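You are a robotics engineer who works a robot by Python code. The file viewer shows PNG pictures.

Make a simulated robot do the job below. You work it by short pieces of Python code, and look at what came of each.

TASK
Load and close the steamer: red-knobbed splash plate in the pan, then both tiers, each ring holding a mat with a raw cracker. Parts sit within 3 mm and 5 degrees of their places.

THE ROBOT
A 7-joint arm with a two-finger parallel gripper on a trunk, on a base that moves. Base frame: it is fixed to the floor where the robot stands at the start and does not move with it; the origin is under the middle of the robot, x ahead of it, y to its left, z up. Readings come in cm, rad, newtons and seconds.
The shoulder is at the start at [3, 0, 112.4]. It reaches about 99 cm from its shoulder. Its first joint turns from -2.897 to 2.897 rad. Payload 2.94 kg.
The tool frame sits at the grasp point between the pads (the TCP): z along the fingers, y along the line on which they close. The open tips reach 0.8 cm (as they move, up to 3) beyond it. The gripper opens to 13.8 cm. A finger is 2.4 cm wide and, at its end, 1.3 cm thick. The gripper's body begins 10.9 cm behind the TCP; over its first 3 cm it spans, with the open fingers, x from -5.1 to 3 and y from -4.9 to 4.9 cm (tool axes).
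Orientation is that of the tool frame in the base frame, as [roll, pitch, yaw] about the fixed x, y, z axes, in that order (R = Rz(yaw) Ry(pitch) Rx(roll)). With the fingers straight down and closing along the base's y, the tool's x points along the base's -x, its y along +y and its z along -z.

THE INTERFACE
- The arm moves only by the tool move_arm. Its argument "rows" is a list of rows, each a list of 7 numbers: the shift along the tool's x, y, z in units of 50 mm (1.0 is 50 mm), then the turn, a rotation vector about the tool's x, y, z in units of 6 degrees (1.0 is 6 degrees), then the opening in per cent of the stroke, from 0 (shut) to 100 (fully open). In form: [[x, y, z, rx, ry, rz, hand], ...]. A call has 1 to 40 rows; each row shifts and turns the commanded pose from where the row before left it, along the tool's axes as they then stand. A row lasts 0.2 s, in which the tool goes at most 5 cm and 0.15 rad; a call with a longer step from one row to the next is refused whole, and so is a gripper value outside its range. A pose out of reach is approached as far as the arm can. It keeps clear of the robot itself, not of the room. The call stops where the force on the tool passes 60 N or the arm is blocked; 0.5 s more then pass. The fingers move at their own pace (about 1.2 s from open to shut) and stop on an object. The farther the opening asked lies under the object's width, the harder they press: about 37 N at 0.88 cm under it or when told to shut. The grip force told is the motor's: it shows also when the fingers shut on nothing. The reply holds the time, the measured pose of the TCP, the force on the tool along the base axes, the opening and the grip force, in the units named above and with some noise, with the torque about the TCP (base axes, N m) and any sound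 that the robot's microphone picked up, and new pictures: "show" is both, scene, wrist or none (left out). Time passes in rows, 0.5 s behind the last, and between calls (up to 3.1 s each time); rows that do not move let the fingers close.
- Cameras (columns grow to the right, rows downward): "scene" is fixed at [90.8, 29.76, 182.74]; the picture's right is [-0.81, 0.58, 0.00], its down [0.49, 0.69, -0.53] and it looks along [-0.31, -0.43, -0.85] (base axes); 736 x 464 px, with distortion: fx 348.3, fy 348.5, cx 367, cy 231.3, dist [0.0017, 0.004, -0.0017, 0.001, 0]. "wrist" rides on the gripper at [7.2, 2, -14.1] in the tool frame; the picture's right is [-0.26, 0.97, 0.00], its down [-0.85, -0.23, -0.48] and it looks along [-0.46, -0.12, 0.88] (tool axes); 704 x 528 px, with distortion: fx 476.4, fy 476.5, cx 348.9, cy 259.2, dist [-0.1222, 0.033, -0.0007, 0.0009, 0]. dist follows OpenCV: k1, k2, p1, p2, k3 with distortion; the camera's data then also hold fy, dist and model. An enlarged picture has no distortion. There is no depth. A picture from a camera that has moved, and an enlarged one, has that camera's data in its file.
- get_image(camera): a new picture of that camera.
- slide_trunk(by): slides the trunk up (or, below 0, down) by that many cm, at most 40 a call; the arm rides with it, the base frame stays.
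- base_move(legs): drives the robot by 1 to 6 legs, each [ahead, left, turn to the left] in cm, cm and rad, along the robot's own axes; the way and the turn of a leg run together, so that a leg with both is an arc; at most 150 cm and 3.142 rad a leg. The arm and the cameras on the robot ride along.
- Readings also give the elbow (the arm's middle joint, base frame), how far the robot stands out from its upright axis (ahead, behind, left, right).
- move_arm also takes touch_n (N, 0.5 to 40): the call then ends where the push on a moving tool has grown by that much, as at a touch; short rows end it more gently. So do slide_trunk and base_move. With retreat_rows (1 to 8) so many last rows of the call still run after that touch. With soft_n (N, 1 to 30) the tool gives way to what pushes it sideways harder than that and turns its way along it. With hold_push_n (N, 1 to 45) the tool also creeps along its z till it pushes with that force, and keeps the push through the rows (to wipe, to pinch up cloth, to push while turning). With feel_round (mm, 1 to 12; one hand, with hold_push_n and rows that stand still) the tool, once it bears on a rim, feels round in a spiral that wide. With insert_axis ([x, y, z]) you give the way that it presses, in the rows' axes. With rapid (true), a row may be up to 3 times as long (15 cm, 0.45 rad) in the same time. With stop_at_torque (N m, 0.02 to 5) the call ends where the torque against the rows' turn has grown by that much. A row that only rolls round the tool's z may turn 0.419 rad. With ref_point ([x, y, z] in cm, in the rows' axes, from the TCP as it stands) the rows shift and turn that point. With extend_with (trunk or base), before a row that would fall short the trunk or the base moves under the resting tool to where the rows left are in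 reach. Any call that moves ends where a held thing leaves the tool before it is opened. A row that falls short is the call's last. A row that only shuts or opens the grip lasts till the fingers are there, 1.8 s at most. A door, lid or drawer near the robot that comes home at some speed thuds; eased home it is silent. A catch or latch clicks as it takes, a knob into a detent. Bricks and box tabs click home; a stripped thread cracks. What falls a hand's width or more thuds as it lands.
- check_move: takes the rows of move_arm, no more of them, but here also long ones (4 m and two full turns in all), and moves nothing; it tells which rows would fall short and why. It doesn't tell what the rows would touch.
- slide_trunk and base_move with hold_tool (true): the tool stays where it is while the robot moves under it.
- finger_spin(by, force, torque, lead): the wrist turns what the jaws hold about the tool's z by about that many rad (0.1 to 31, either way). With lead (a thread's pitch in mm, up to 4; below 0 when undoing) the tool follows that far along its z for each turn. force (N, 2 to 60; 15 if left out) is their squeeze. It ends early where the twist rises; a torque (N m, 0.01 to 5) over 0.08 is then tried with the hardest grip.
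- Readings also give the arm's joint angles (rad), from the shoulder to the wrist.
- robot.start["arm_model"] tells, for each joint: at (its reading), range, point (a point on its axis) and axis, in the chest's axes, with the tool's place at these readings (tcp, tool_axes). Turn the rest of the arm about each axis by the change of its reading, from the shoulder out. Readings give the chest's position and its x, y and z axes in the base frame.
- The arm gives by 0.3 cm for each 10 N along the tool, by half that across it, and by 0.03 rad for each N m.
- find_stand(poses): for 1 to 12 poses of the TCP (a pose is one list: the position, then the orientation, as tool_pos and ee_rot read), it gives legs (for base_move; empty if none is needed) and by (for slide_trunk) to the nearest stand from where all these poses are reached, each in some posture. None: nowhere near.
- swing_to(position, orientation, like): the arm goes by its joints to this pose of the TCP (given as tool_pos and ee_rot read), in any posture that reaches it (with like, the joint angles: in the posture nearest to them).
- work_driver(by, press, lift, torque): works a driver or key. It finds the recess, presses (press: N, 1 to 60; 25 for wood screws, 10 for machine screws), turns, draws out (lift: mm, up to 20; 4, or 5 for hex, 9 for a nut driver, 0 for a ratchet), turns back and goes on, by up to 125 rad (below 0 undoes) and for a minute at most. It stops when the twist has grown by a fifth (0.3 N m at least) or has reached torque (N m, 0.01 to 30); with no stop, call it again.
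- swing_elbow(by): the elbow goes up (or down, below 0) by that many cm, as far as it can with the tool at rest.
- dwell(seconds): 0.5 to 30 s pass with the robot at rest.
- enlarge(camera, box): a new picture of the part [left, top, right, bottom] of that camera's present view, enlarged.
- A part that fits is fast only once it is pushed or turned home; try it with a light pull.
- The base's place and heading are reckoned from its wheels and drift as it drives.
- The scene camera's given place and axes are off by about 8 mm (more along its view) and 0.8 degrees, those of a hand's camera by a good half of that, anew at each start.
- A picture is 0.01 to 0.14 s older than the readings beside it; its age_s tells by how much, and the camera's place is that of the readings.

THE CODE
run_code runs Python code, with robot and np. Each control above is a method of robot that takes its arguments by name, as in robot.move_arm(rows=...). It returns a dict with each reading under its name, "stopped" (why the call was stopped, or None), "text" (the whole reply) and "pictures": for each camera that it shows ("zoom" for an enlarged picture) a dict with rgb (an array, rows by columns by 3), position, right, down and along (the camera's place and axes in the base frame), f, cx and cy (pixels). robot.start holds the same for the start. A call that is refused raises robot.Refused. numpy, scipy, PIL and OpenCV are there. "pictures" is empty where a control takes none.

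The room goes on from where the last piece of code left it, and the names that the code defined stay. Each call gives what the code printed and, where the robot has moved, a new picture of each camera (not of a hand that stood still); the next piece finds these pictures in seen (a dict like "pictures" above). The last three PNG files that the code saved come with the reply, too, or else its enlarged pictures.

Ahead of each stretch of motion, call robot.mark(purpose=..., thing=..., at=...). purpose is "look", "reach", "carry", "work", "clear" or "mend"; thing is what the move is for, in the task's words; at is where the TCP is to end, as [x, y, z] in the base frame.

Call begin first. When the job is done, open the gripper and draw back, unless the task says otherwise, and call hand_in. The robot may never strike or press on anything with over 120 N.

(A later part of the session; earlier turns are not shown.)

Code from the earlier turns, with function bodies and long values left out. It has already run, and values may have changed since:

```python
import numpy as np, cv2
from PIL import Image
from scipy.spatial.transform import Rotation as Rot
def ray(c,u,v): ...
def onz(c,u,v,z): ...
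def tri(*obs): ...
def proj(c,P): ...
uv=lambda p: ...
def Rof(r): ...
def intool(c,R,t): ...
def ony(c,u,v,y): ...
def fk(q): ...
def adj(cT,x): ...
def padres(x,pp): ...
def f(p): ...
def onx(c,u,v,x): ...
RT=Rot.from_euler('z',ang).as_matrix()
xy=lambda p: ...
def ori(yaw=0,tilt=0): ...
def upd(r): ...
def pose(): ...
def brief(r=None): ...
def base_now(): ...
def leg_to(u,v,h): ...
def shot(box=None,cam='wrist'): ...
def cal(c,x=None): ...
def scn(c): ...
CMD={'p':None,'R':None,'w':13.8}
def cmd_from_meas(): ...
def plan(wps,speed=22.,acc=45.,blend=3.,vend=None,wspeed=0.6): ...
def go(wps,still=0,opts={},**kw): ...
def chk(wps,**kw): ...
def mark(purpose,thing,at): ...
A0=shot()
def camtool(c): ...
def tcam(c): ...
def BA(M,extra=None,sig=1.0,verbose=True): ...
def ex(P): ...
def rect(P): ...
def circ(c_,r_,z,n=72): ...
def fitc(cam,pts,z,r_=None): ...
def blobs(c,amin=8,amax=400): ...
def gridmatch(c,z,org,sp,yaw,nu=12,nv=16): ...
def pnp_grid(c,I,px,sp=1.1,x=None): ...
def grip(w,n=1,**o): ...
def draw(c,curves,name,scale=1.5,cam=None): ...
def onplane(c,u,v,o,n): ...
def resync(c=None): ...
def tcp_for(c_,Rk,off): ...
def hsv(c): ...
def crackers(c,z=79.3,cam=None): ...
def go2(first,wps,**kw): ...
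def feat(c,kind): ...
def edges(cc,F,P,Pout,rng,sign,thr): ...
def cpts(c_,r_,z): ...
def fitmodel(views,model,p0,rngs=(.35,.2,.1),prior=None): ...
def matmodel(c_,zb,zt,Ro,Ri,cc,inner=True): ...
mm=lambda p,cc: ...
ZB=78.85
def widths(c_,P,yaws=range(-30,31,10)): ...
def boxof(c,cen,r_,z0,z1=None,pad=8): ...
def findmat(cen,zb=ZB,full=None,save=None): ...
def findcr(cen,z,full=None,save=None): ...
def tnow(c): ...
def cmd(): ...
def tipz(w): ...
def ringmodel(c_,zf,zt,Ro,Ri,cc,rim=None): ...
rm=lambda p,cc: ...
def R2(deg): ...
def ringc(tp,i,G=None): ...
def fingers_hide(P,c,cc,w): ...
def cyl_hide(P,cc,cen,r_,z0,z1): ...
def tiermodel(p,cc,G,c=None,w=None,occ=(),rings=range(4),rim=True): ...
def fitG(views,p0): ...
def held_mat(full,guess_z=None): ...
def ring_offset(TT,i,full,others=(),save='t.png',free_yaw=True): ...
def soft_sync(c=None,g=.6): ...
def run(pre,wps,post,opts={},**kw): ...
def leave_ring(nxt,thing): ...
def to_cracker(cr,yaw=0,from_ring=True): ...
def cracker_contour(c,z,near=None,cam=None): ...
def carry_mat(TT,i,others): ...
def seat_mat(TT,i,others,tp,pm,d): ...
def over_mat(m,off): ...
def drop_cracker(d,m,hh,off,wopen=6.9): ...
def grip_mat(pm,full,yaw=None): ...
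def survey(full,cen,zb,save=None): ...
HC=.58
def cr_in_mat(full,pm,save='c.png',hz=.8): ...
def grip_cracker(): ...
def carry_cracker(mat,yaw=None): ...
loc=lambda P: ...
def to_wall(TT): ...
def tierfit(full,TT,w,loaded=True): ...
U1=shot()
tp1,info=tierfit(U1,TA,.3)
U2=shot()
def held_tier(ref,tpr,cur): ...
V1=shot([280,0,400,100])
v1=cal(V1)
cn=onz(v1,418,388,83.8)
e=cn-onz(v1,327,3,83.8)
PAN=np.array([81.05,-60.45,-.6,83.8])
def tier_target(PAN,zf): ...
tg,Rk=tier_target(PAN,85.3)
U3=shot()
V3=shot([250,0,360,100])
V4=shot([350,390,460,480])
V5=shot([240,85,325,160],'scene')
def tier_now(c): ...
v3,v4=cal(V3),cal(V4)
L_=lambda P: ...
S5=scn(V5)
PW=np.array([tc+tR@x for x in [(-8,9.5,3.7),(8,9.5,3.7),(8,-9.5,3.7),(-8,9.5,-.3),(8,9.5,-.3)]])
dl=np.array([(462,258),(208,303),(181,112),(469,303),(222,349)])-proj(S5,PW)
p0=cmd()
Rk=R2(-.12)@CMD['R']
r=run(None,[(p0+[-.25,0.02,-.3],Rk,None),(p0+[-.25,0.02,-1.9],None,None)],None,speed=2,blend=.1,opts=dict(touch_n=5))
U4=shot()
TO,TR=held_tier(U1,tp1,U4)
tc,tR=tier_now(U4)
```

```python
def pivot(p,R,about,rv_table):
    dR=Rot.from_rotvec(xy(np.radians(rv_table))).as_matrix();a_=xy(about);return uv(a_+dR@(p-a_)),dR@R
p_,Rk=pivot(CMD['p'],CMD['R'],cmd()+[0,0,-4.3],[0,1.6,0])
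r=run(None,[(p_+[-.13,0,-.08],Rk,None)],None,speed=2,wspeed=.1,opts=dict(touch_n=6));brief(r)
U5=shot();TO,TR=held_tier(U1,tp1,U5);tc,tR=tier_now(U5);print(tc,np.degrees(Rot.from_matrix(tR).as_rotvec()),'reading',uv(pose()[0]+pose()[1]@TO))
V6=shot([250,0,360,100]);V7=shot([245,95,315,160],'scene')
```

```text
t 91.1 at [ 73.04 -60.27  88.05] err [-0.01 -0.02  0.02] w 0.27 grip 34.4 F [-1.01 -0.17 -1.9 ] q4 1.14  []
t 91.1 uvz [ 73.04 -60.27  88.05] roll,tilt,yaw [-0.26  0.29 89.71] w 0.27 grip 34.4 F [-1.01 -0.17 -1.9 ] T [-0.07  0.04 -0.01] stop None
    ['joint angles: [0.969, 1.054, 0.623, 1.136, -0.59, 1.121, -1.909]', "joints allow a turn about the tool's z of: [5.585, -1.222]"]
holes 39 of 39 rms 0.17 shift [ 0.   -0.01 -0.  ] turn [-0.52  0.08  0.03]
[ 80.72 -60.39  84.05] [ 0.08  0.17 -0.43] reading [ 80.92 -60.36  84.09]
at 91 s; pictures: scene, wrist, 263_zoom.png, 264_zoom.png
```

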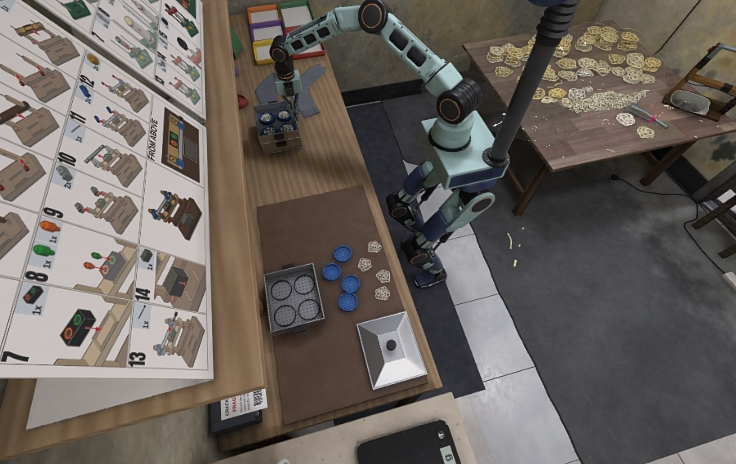

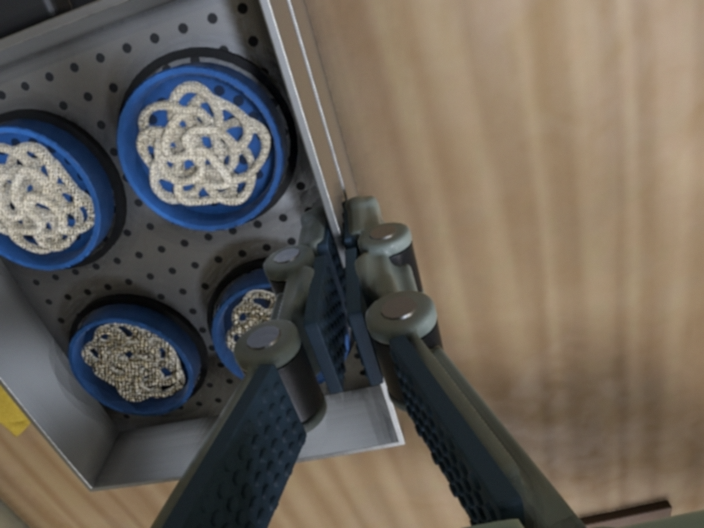

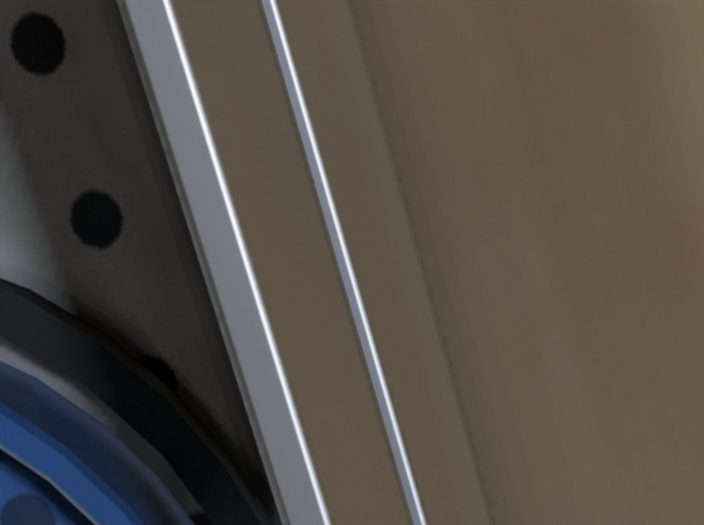

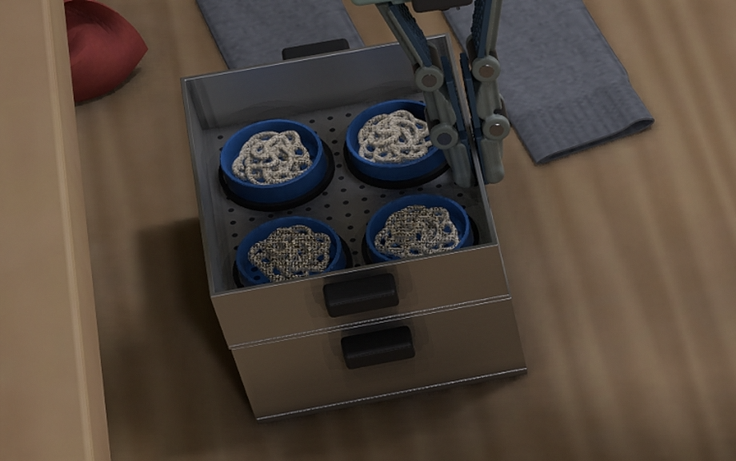

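```python
soft_sync(U5,1);p0=cmd();mark('clear','tier',np.r_[p0[:2],92.6])
r=run(1.7,[(np.r_[p0[:2],93.2],None,None),((64,-44,93),ori(50,0),6.4),((56.9,-21.4,87.5),ori(0,0),None)],None,blend=[1.2,10],speed=22,wspeed=.7)
mark('reach','raw cracker',(56.9,4,82.1))
p,h0=base_now();leg=leg_to(19.9,3.6,h0);print(leg)
r=upd(robot.base_move(legs=[leg]));brief(r);print(uv(np.array(r['chest position'])),base_now()[1])
X0=shot();V8=shot([245,95,315,160],'scene')
for o in crackers(X0,ZB+HC): print(o[0],round(o[1],2))
```

```text
t 95.2 at [ 57.25 -21.24  87.67] err [0.35 0.16 0.17] w 6.42 grip 0.1 F [ 0.06  0.98 -0.6 ] q4 2.31  []
[0.580049767586338, 25.43973572338084, 0.0]
t 98.0 uvz [57.55  4.04 87.6 ] roll,tilt,yaw [-0.32 -0.29 -0.2 ] w 6.42 grip 0.2 F [-0.98  0.91 -0.3 ] T [-0.03 -0.01 -0.03] stop None
    ['joint angles: [0.284, 0.398, 0.337, 2.309, -0.291, 0.476, 0.297]']
[ 19.88   3.27 112.53] -0.3582205638160789
[56.63  3.54] 2.56
[56.76 14.82] 2.58
[58.83 20.29] 2.66
at 98 s; pictures: scene, wrist, 269_zoom.png
```

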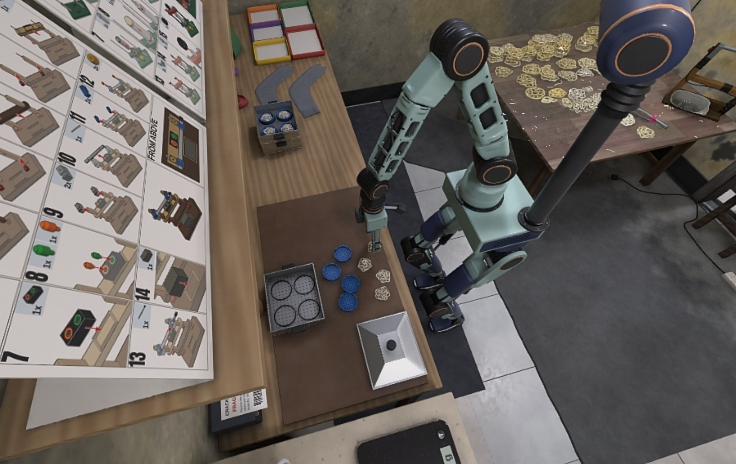

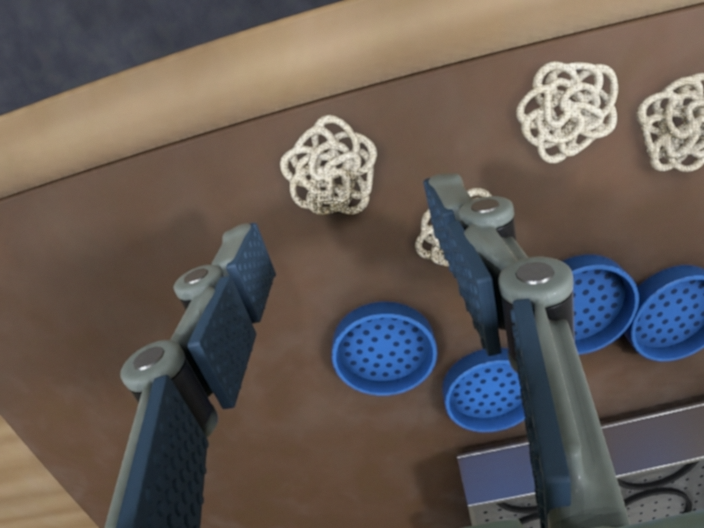

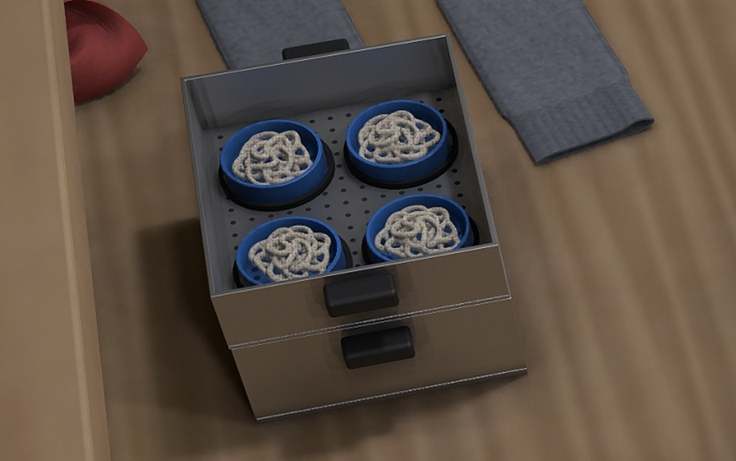

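```python
CR1=[o[0] for o in crackers(A0,ZB+HC)][4:];print(np.array(CR1))
def fitmat_in(c,guess,w,zb=ZB+.05):
    def mod(p,cc_): return [(a,b,k_&~fingers_hide(a,c,cc_,w),k,s_,th) for a,b,k_,k,s_,th in matmodel(p,zb,zb+1.22,2.995,2.795,cc_)]
    return fitmodel([(c,cal(c))],mod,guess,rngs=(.5,.25,.15))
g_=[onz(cal(A0),*p,80.1)[:2] for p in [(380,206),(461,243),(524,172),(597,174)]]
M1_=[fitmat_in(A0,g,13.8) for g in g_];print(M1_)
M3_=[fitmat_in(X0,m[0]+[-.25,-.5],6.4) for m in M1_];print(M3_)
print([b[0]-a[0] for a,b in zip(M1_,M3_)])
print('tier corner',onz(cal(X0),468,504,83.55),'expected',np.array([86.32,16.16])+[-8,-9.5])
```

```text
[[56.93  4.06]
 [61.93  9.56]
 [57.05 15.4 ]
 [59.01 20.97]]
[(array([68.12,  3.89]), (46, 198, 0.058)), (array([73.15,  9.66]), (53, 194, 0.061)), (array([68.12, 15.42]), (59, 153, 0.035)), (array([69.85, 20.82]), (7, 34, 0.071))]
[(array([67.83,  3.39]), (126, 216, 0.022)), (array([72.9 ,  9.16]), (0, 0, nan)), (array([67.85, 14.84]), (17, 23, 0.016)), (array([70.11, 20.48]), (44, 65, 0.022))]
[array([-0.29, -0.5 ]), array([-0.25, -0.5 ]), array([-0.27, -0.58]), array([ 0.27, -0.34])]
tier corner [77.9   6.15 83.55] expected [78.32  6.66]
at 98 s; pictures: none, as the robot has not moved
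```

```python
TB=np.array([85.97,15.64,-.15,79.85]);soft_sync(X0,1)
mark('reach','raw cracker',(56.63,3.54,82.1))
r=run(None,[((56.63,3.54,84.2),ori(0,0),None),((56.63,3.54,82.08),None,None)],None,vend=7,speed=14,blend=1.5)
grip_cracker()
off,(d,m5,hh)=carry_cracker((67.83,3.39))
pm,full=drop_cracker(d,m5,hh,off);grip_mat(pm,full)
tp,pm,da,d1=carry_mat(TB,0,[])
```

```text
t 99.2 at [56.67  3.6  82.06] err [ 0.04  0.06 -0.02] w 6.42 grip 0.1 F [ 0.52 -0.23  0.7 ] q4 2.34  []
cracker [0.11 0.  ] [ 0.15 -0.15] r 2.60 width 4.69 contacts [0.27 2.23] [ 0.48 -2.46]
w 4.49 grip 4.6
cracker [56.69  3.63] [56.73  3.49] 2.6 mat [67.97  3.27] (154, 218, 0.018) in hand [-0.11  0.08  0.  ]
t 102.0 at [67.8   3.32 83.27] err [-0.03  0.06 -0.18] w 4.49 grip 4.2 F [ 0.2   0.61 -0.4 ] q4 1.97  []
over mat: offset [-0.   -0.06] (132, 135, 0.006) TCP over mat foot 4.45
t 102.4 at [67.87  3.17 83.26] err [ 0.05 -0.04 -0.06] w 4.49 grip 4.7 F [-1.18  0.3   0.1 ] q4 1.97  []
over mat: offset [-0.03  0.07] (127, 131, 0.005) TCP over mat foot 4.36
[67.93  3.41 78.92] (159, 159, 0.005)
cracker off mat centre: circle [ 0. -0.] centroid [ 0.05 -0.14] |0.14| r 2.57 max 2.58
t 104.4 at [67.94  3.4  82.31] err [ 0.05  0.03 -0.16] w 6.0 grip 9.9 F [-0.67  0.92  0.2 ] q4 1.97  []
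mat in hand [-0.01 -0.01  3.42] (150, 152, 0.005)
t 107.4 at [89.61 11.26 84.12] err [-0.05 -0.08 -0.05] w 6.0 grip 10.1 F [ 0.11 -0.28  0.1 ] q4 0.87  []
mat [89.47 11.21 80.69] (174, 176, 0.006) tier [86.06 15.55 -0.24 79.84] (454, 488, 0.009) offset all [0.28 0.02] own ring [0.28 0.03] (43, 43, 0.004) height over floor 0.85
at 107 s; pictures: scene, wrist, m.png, c.png, t.png
```

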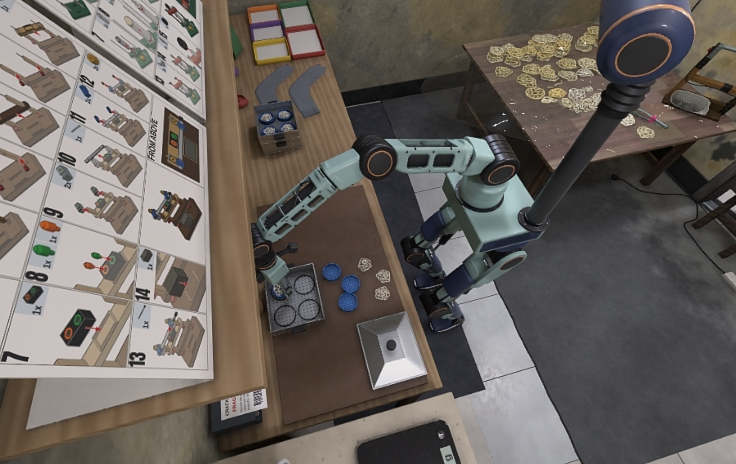

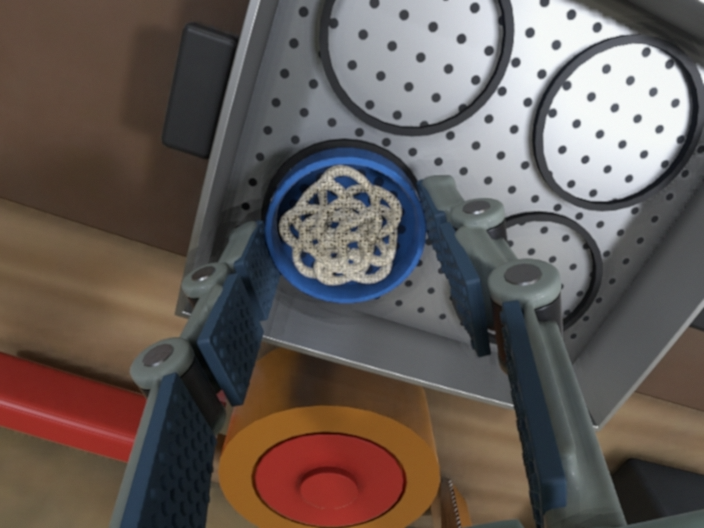

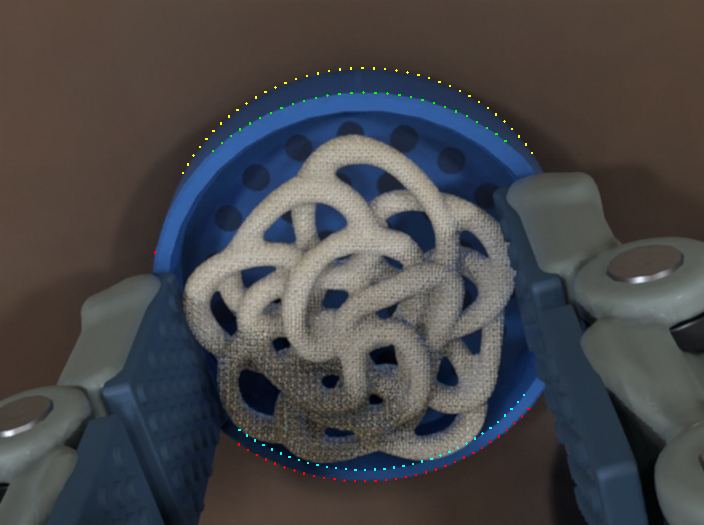

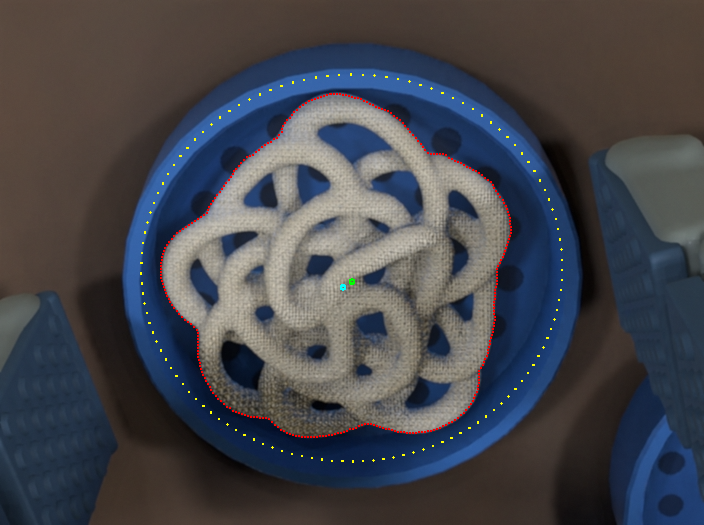

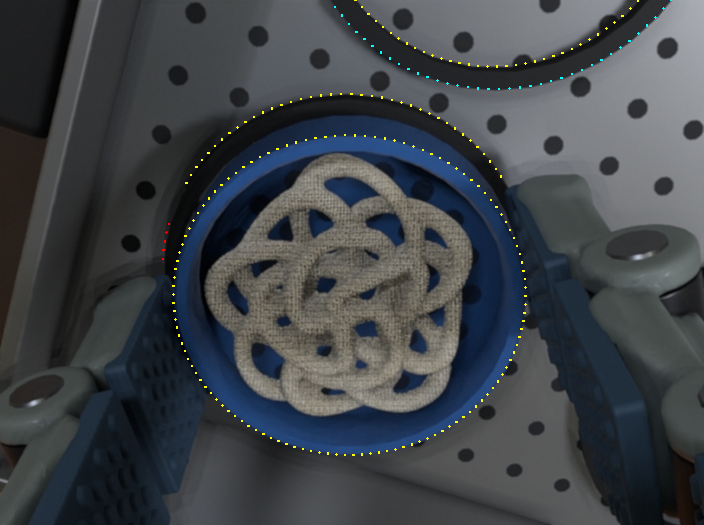

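```python
TB=np.array([86.07,15.58,-.22,79.85])
(tp,pm,da,d1),full=seat_mat(TB,0,[],tp,pm,np.array([.28,.03]))
assert pm[2]-tp[3]<.24 and np.linalg.norm(da)<.14
soft_sync(full);to_cracker((61.7,9.05));grip_cracker()
off,(d,m6,hh)=carry_cracker((72.9,9.15))
pm,full=drop_cracker(d,m6,hh,off);grip_mat(pm,full)
tp,pm,da,d1=carry_mat(TB,1,[0])
```

```text
t 108.4 at [89.9  11.34 83.47] err [ 0.02 -0.01  0.09] w 6.0 grip 10.2 F [-0.02 -0.22  1.1 ] q4 0.85  []
mat [89.75 11.4  79.92] (164, 165, 0.006) tier [86.03 15.65 -0.23 79.79] (484, 517, 0.008) offset all [-0.03 -0.07] own ring [-0.03 -0.06] (69, 69, 0.006) height over floor 0.12
t 112.1 at [61.72  9.24 82.04] err [ 0.02  0.19 -0.06] w 6.44 grip 0.1 F [-1.08 -0.83  0.1 ] q4 2.16  []
cracker [-0.02 -0.09] [-0.08 -0.07] r 2.54 width 4.94 contacts [-0.56  2.33] [-0.27 -2.61]
w 4.94 grip 10.3
cracker [61.78  9.19] [61.75  9.18] 2.52 mat [73.01  9.08] (217, 218, 0.008) in hand [0.06 0.05 0.  ]
t 114.8 at [72.95  8.97 83.48] err [ 0.02 -0.06  0.03] w 4.94 grip 9.9 F [-0.57  0.1  -0.3 ] q4 1.76  []
over mat: offset [0.04 0.05] (128, 138, 0.006) TCP over mat foot 4.62
t 115.3 at [73.1   9.05 83.24] err [ 0.13 -0.03  0.09] w 4.94 grip 10.1 F [ 0.38 -0.71  0.1 ] q4 1.76  []
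over mat: offset [0.03 0.09] (125, 130, 0.004) TCP over mat foot 4.36
[72.8   9.02 78.95] (149, 150, 0.004)
cracker off mat centre: circle [ 0.1  -0.09] centroid [ 0.03 -0.08] |0.09| r 2.53 max 2.63
t 117.0 at [72.85  9.08 82.45] err [-0.06 -0.13  0.14] w 6.02 grip 8.5 F [ 0.15  0.16 -0.2 ] q4 1.76  []
mat in hand [-0.06 -0.01  3.45] (138, 138, 0.005)
t 120.0 at [89.91 19.92 84.05] err [ 0.16  0.01 -0.15] w 6.02 grip 8.2 F [-0.28 -0.11  0.  ] q4 0.70  []
mat [89.89 19.79 80.56] (152, 158, 0.008) tier [86.1  15.49 -0.29 79.72] (559, 618, 0.009) offset all [-0.06 -0.02] own ring [-0.06 -0.02] (69, 70, 0.004) height over floor 0.84
at 120 s; pictures: scene, wrist, m.png, c.png, t.png
```

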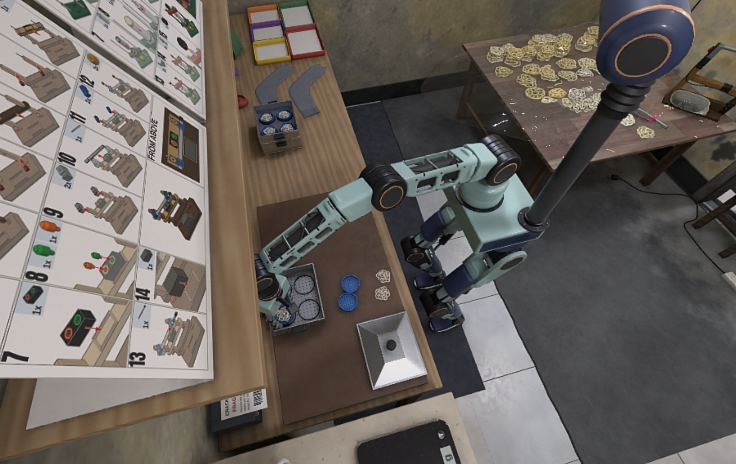

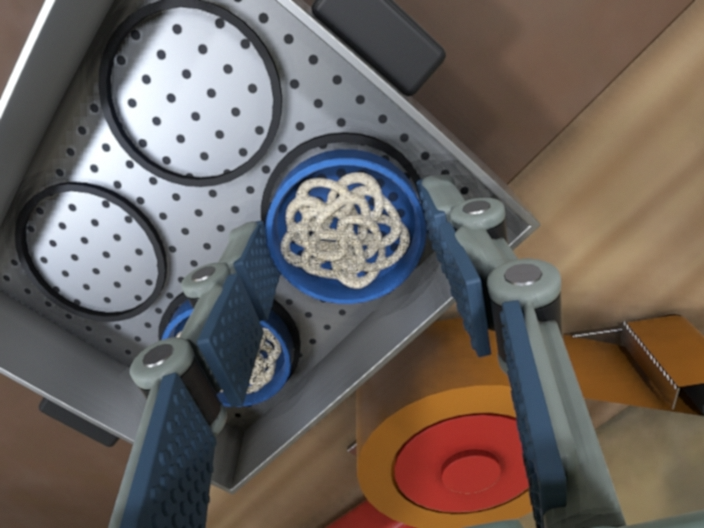

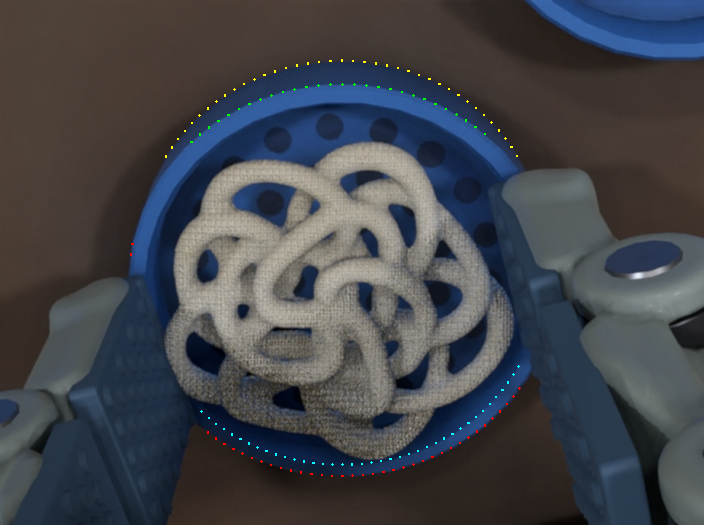

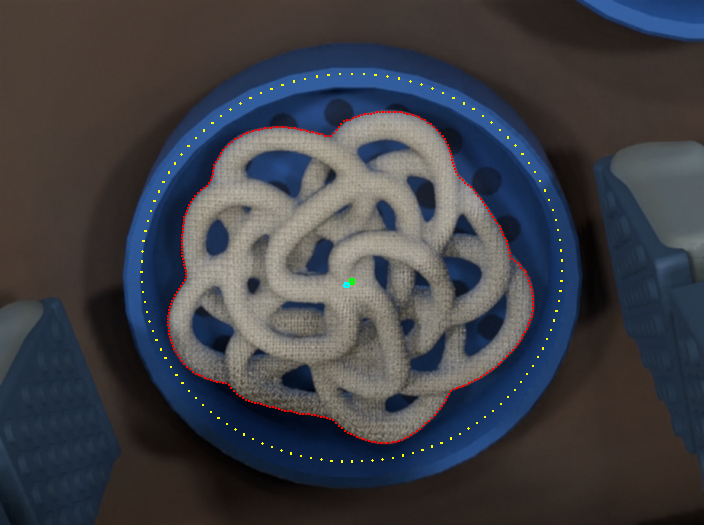

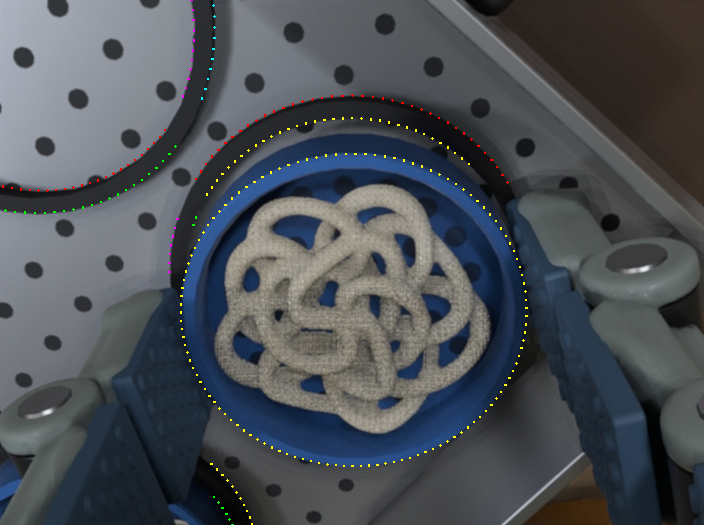

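```python
(tp,pm,da,d1),full=seat_mat(TB,1,[0],tp,pm,np.array([-.12,-.03]))
assert pm[2]-tp[3]<.24 and np.linalg.norm(da)<.14
soft_sync(full);to_cracker((56.8,14.85),yaw=35);grip_cracker()
off,(d,m7,hh)=carry_cracker((67.85,14.87))
```

```text
t 120.9 at [89.76 19.85 83.54] err [ 0.11 -0.04  0.12] w 6.02 grip 8.2 F [-0.3  -0.33  1.4 ] q4 0.70  []
mat [89.79 19.66 79.92] (147, 155, 0.008) tier [86.01 15.43 -0.27 79.71] (554, 597, 0.009) offset all [-0.05  0.05] own ring [-0.05  0.05] (67, 68, 0.004) height over floor 0.21
t 125.3 at [56.76 14.69 81.97] err [-0.04 -0.16 -0.13] w 6.44 grip 0.0 F [ 0.61  0.66 -1.  ] q4 2.28  []
cracker [ 0.13 -0.23] [ 0.15 -0.12] r 2.98 width 5.85 contacts [-0.15  2.71] [-0.72 -3.15]
Traceback (most recent call last):
  File "code73", line 4, in <module>
    soft_sync(full);to_cracker((56.8,14.85),yaw=35);grip_cracker()
                                                    ~~~~~~~~~~~~^^
  File "code59", line 17, in grip_cracker
    assert 2.35<r_<2.75 and np.abs(c_-t[:2]).max()<.5 and 4.2<w<5.3
           ^^^^^^^^^^^^^^^^^^^^^^^^^^^^^^^^^^^^^^^^^^^^^^^^^^^^^^^^
AssertionError
at 125 s; pictures: scene, wrist, t.png, c.png
```

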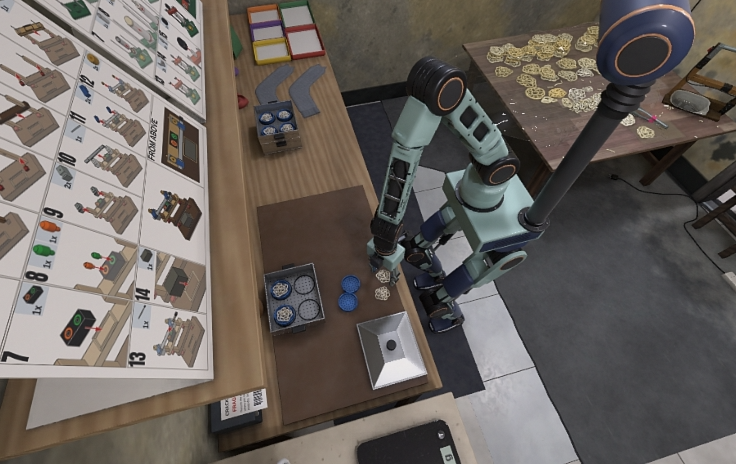

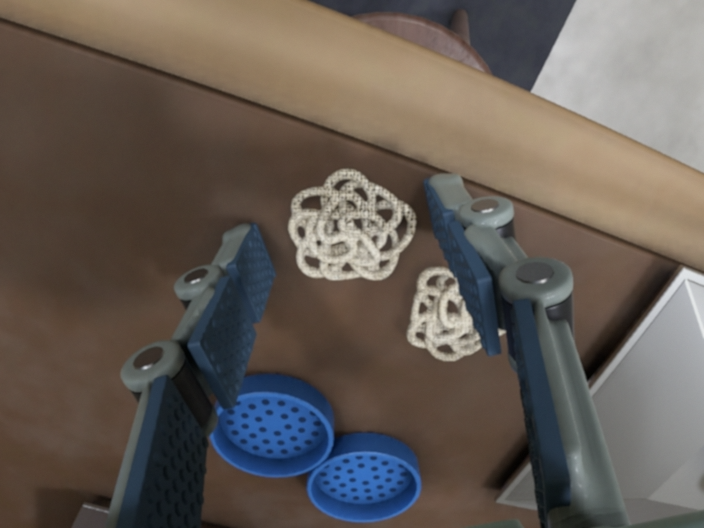

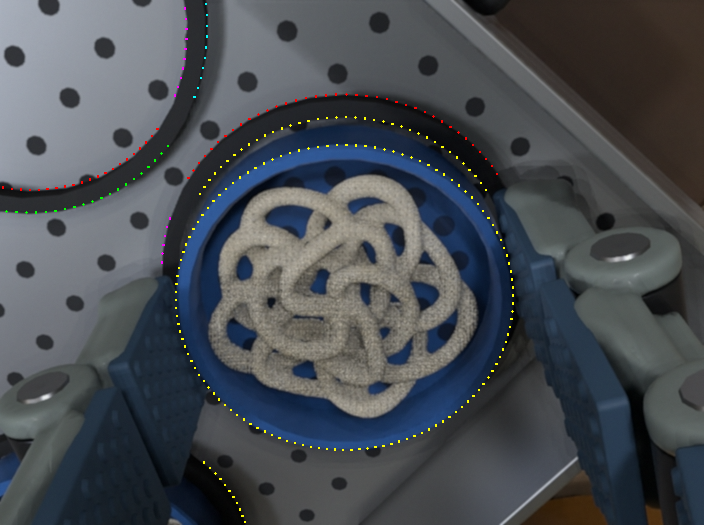

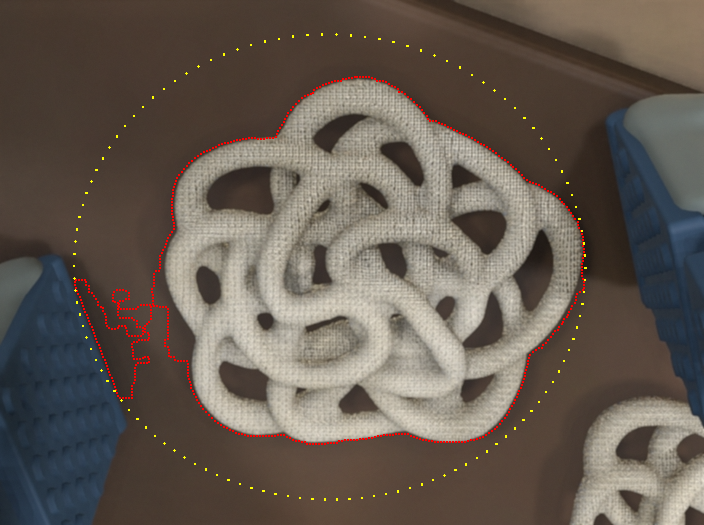

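```python
def cracker_contour(c,z,near=None,cam=None):
    cc=cam or cal(c);rgb=cv2.GaussianBlur(c['rgb'].astype(np.float32),(0,0),1.8);H=cv2.cvtColor(rgb.astype(np.uint8),cv2.COLOR_RGB2HSV)
    for vmin in (42,60,75,90,105):
        m=((H[...,1]<np.where(H[...,2]>100,62,76))&(H[...,2]>vmin)&(rgb[...,0]>=rgb[...,2]+2)&(rgb[...,0]>=rgb[...,1]+1)&(rgb[...,0]-rgb[...,1]<0.14*rgb[...,0])).astype(np.uint8)
        m=cv2.morphologyEx(m,cv2.MORPH_OPEN,np.ones((9,9)));m=cv2.morphologyEx(m,cv2.MORPH_CLOSE,np.ones((7,7)))
        ct=max(cv2.findContours(m,cv2.RETR_EXTERNAL,cv2.CHAIN_APPROX_NONE)[0],key=cv2.contourArea)[::3,0].astype(float)
        P=np.array([onz(cc,*p,z)[:2] for p in ct],np.float32);(cx,cy),r_=cv2.minEnclosingCircle(P)
        if r_<2.66 and cv2.contourArea(cv2.convexHull(P))<17.8: break
    return np.array([cx,cy]),r_,P
full=shot();print(findcr(tnow(full),ZB+HC,full)[:3],[onz(cal(full),*p,45) for p in [(400,12),(470,45)]])
grip_cracker()
off,(d,m7,hh)=carry_cracker((67.85,14.87))
```

```text
(array([56.62, 14.91]), array([56.57, 14.86]), 2.55716872215271) [array([47.78, 17.18, 45.  ]), array([48.12, 24.92, 45.  ])]
cracker [0.04 0.2 ] [-0.01  0.14] r 2.56 width 4.94 contacts [-0.22  2.69] [-0.96 -2.24]
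w 4.88 grip 8.2
cracker [56.72 14.74] [56.68 14.76] 2.52 mat [67.82 14.94] (113, 152, 0.014) in hand [-0.14 -0.04  0.  ]
t 128.1 at [67.83 14.93 83.34] err [ 0.05 -0.01 -0.11] w 4.88 grip 8.8 F [-0.18 -0.39 -0.5 ] q4 1.91  []
over mat: offset [-0.08 -0.05] (120, 137, 0.005) TCP over mat foot 4.43
at 128 s; pictures: scene, wrist, c.png, m.png
```

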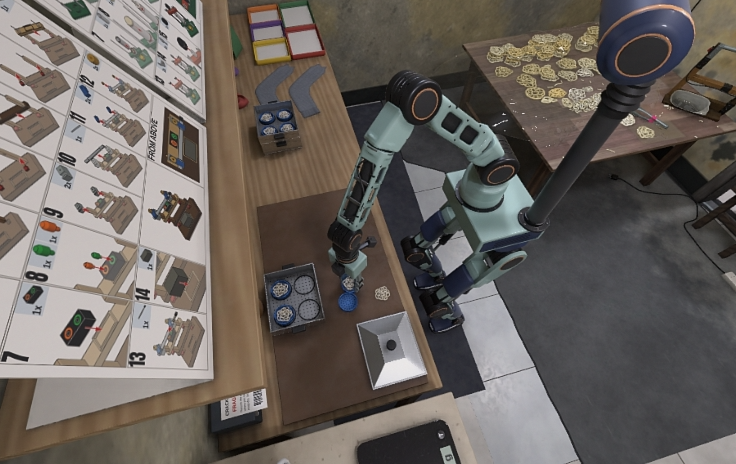

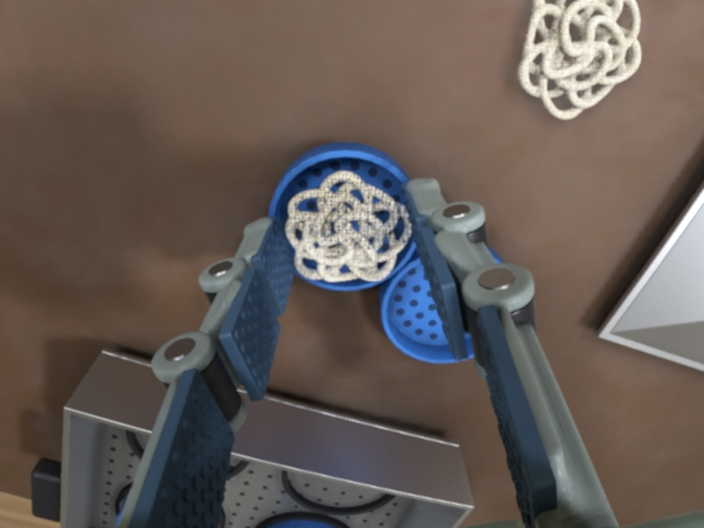

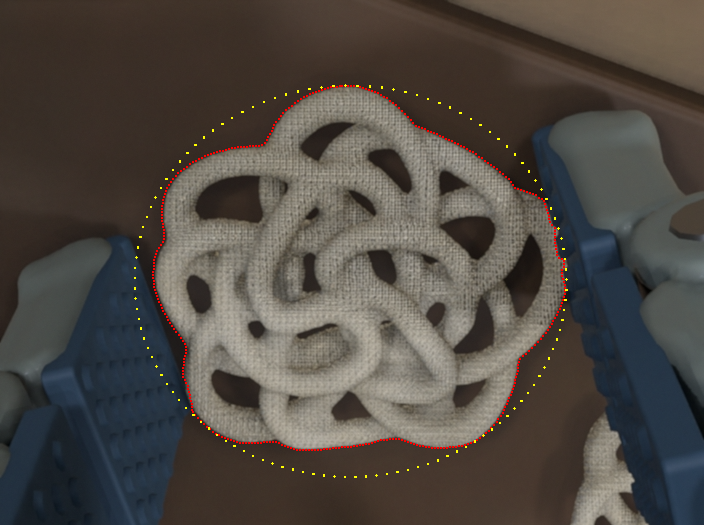

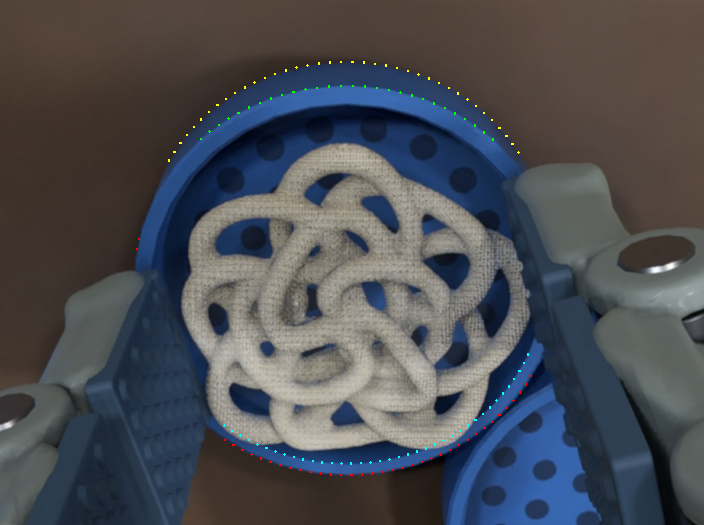

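```python
pm,full=drop_cracker(d,m7,hh,off);grip_mat(pm,full)
TB=np.array([86.05,15.56,-.24,79.8])
tp,pm,da,d1=carry_mat(TB,3,[0,1])
```

```text
t 128.8 at [67.79 14.84 83.24] err [ 0.09 -0.05 -0.1 ] w 4.88 grip 8.7 F [ 0.16 -0.15  1.4 ] q4 1.92  []
over mat: offset [ 0.   -0.08] (125, 141, 0.004) TCP over mat foot 4.34
[67.71 14.86 78.91] (179, 192, 0.005)
cracker off mat centre: circle [0.01 0.19] centroid [-0.03  0.13] |0.14| r 2.54 max 2.68
t 130.5 at [67.94 14.87 82.34] err [ 0.08  0.04 -0.16] w 5.93 grip 8.9 F [-0.37 -0.14  0.9 ] q4 1.90  []
mat in hand [ 0.17 -0.01  3.47] (154, 167, 0.004)
t 133.1 at [82.59 20.06 84.22] err [ 0.09  0.08 -0.  ] w 5.93 grip 8.8 F [-0.11  0.28 -0.5 ] q4 1.23  []
mat [82.42 19.93 80.73] (167, 174, 0.007) tier [86.09 15.57 -0.36 79.84] (484, 523, 0.011) offset all [-0.01 -0.03] own ring [-0.01 -0.02] (54, 56, 0.006) height over floor 0.89
at 133 s; pictures: scene, wrist, m.png, c.png, t.png
```

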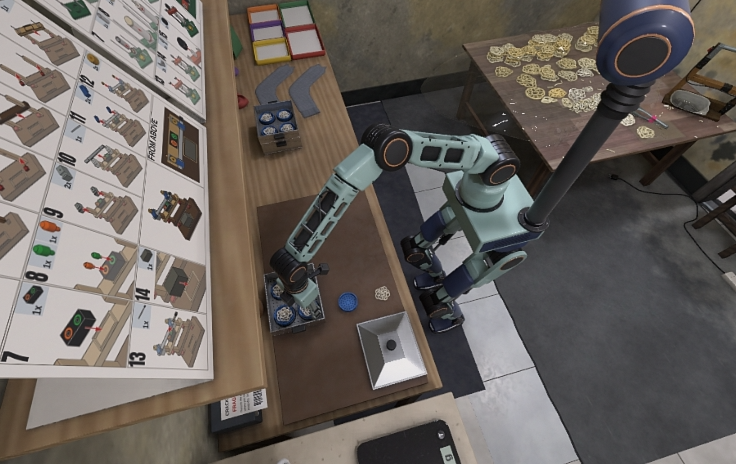

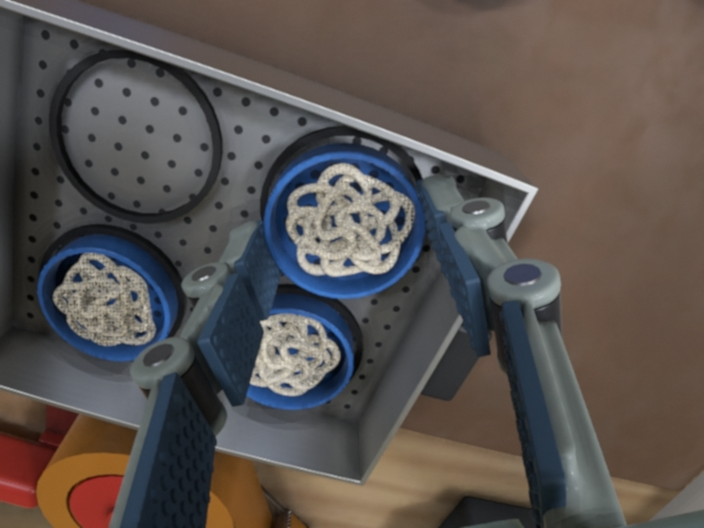

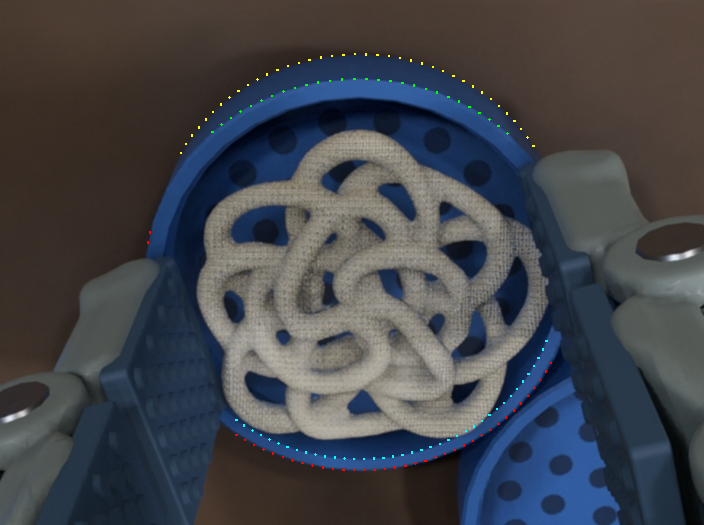

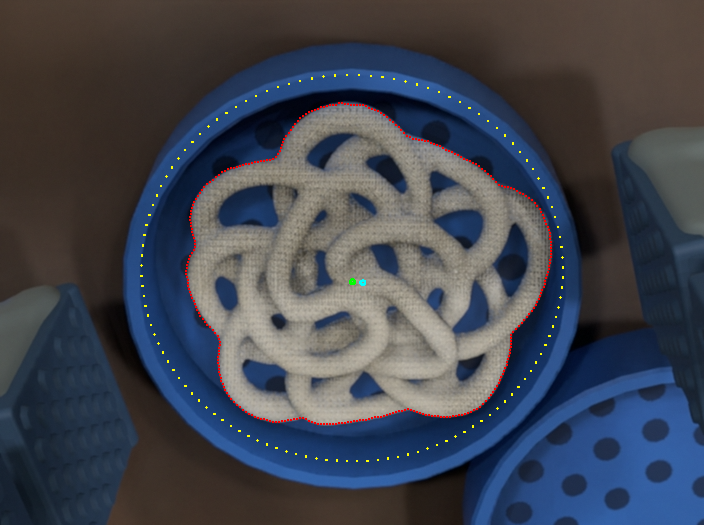

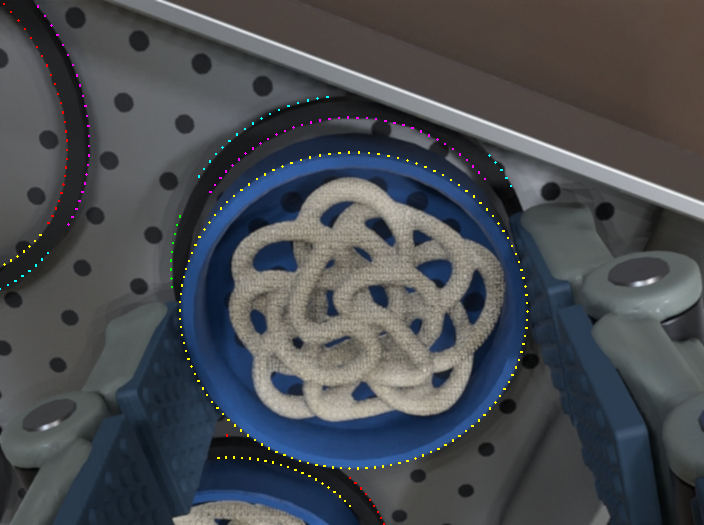

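```python
(tp,pm,da,d1),full=seat_mat(TB,3,[0,1],tp,pm,np.array([-.04,-.04]))
assert pm[2]-tp[3]<.25 and np.linalg.norm(da)<.14
soft_sync(full);to_cracker((58.8,20.35),yaw=0);grip_cracker()
off,(d,m8,hh)=carry_cracker((70.05,20.45))
pm,full=drop_cracker(d,m8,hh,off);grip_mat(pm,full)
tp,pm,da,d1=carry_mat(TB,2,[0,1,3])
```

```text
t 134.5 at [82.59 19.97 83.41] err [0.13 0.02 0.01] w 5.93 grip 9.0 F [ 0.17 -1.01  0.  ] q4 1.23 stopped in row 3: the force on the tool changed by as much a []
mat [82.33 19.96 79.86] (152, 173, 0.006) tier [86.01 15.64 -0.35 79.69] (446, 500, 0.01) offset all [-0.    0.01] own ring [-0.    0.02] (32, 38, 0.005) height over floor 0.17
t 137.9 at [58.87 20.46 82.21] err [0.07 0.11 0.11] w 6.39 grip 0.2 F [-0.41  0.81  0.6 ] q4 2.14  []
cracker [0.04 0.05] [-0.01  0.13] r 2.55 width 4.67 contacts [0.29 2.56] [ 1.   -2.11]
w 4.75 grip 12.4
cracker [58.71 20.26] [58.67 20.32] 2.54 mat [69.93 20.43] (216, 217, 0.007) in hand [-0.11 -0.02 -0.  ]
t 140.5 at [69.89 20.33 83.5 ] err [-0.01 -0.15  0.05] w 4.75 grip 13.9 F [-0.39 -0.68 -0.1 ] q4 1.78  []
over mat: offset [0.17 0.19] (136, 141, 0.004) TCP over mat foot 4.61
t 141.1 at [70.09 20.55 83.33] err [ 0.03 -0.11  0.17] w 4.75 grip 14.3 F [ 0.28 -0.75 -0.5 ] q4 1.77  []
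over mat: offset [-0.1  -0.09] (129, 137, 0.004) TCP over mat foot 4.38
t 141.6 at [69.93 20.43 83.33] err [-0.04 -0.14  0.23] w 4.23 grip 0.4 F [-0.61 -0.66  2.1 ] q4 1.77  []
over mat: offset [-0.04  0.09] (123, 126, 0.004) TCP over mat foot 4.37
[69.99 20.4  78.92] (160, 166, 0.004)
cracker off mat centre: circle [ 0.19 -0.12] centroid [ 0.15 -0.05] |0.16| r 2.54 max 2.69
t 143.5 at [70.12 20.37 82.42] err [ 0.11 -0.02  0.07] w 5.99 grip 10.8 F [-0.81 -0.41  0.4 ] q4 1.77  []
mat in hand [ 0.04 -0.01  3.48] (148, 155, 0.005)
t 146.5 at [82.31 11.31 84.07] err [-0.04  0.05 -0.16] w 5.99 grip 10.4 F [ 0.52 -0.23 -1.1 ] q4 1.33  []
mat [82.27 11.18 80.55] (153, 154, 0.006) tier [86.01 15.4  -0.26 79.83] (282, 320, 0.01) offset all [ 0.01 -0.06] own ring [ 0.02 -0.06] (42, 45, 0.004) height over floor 0.72
at 147 s; pictures: scene, wrist, m.png, c.png, t.png
```

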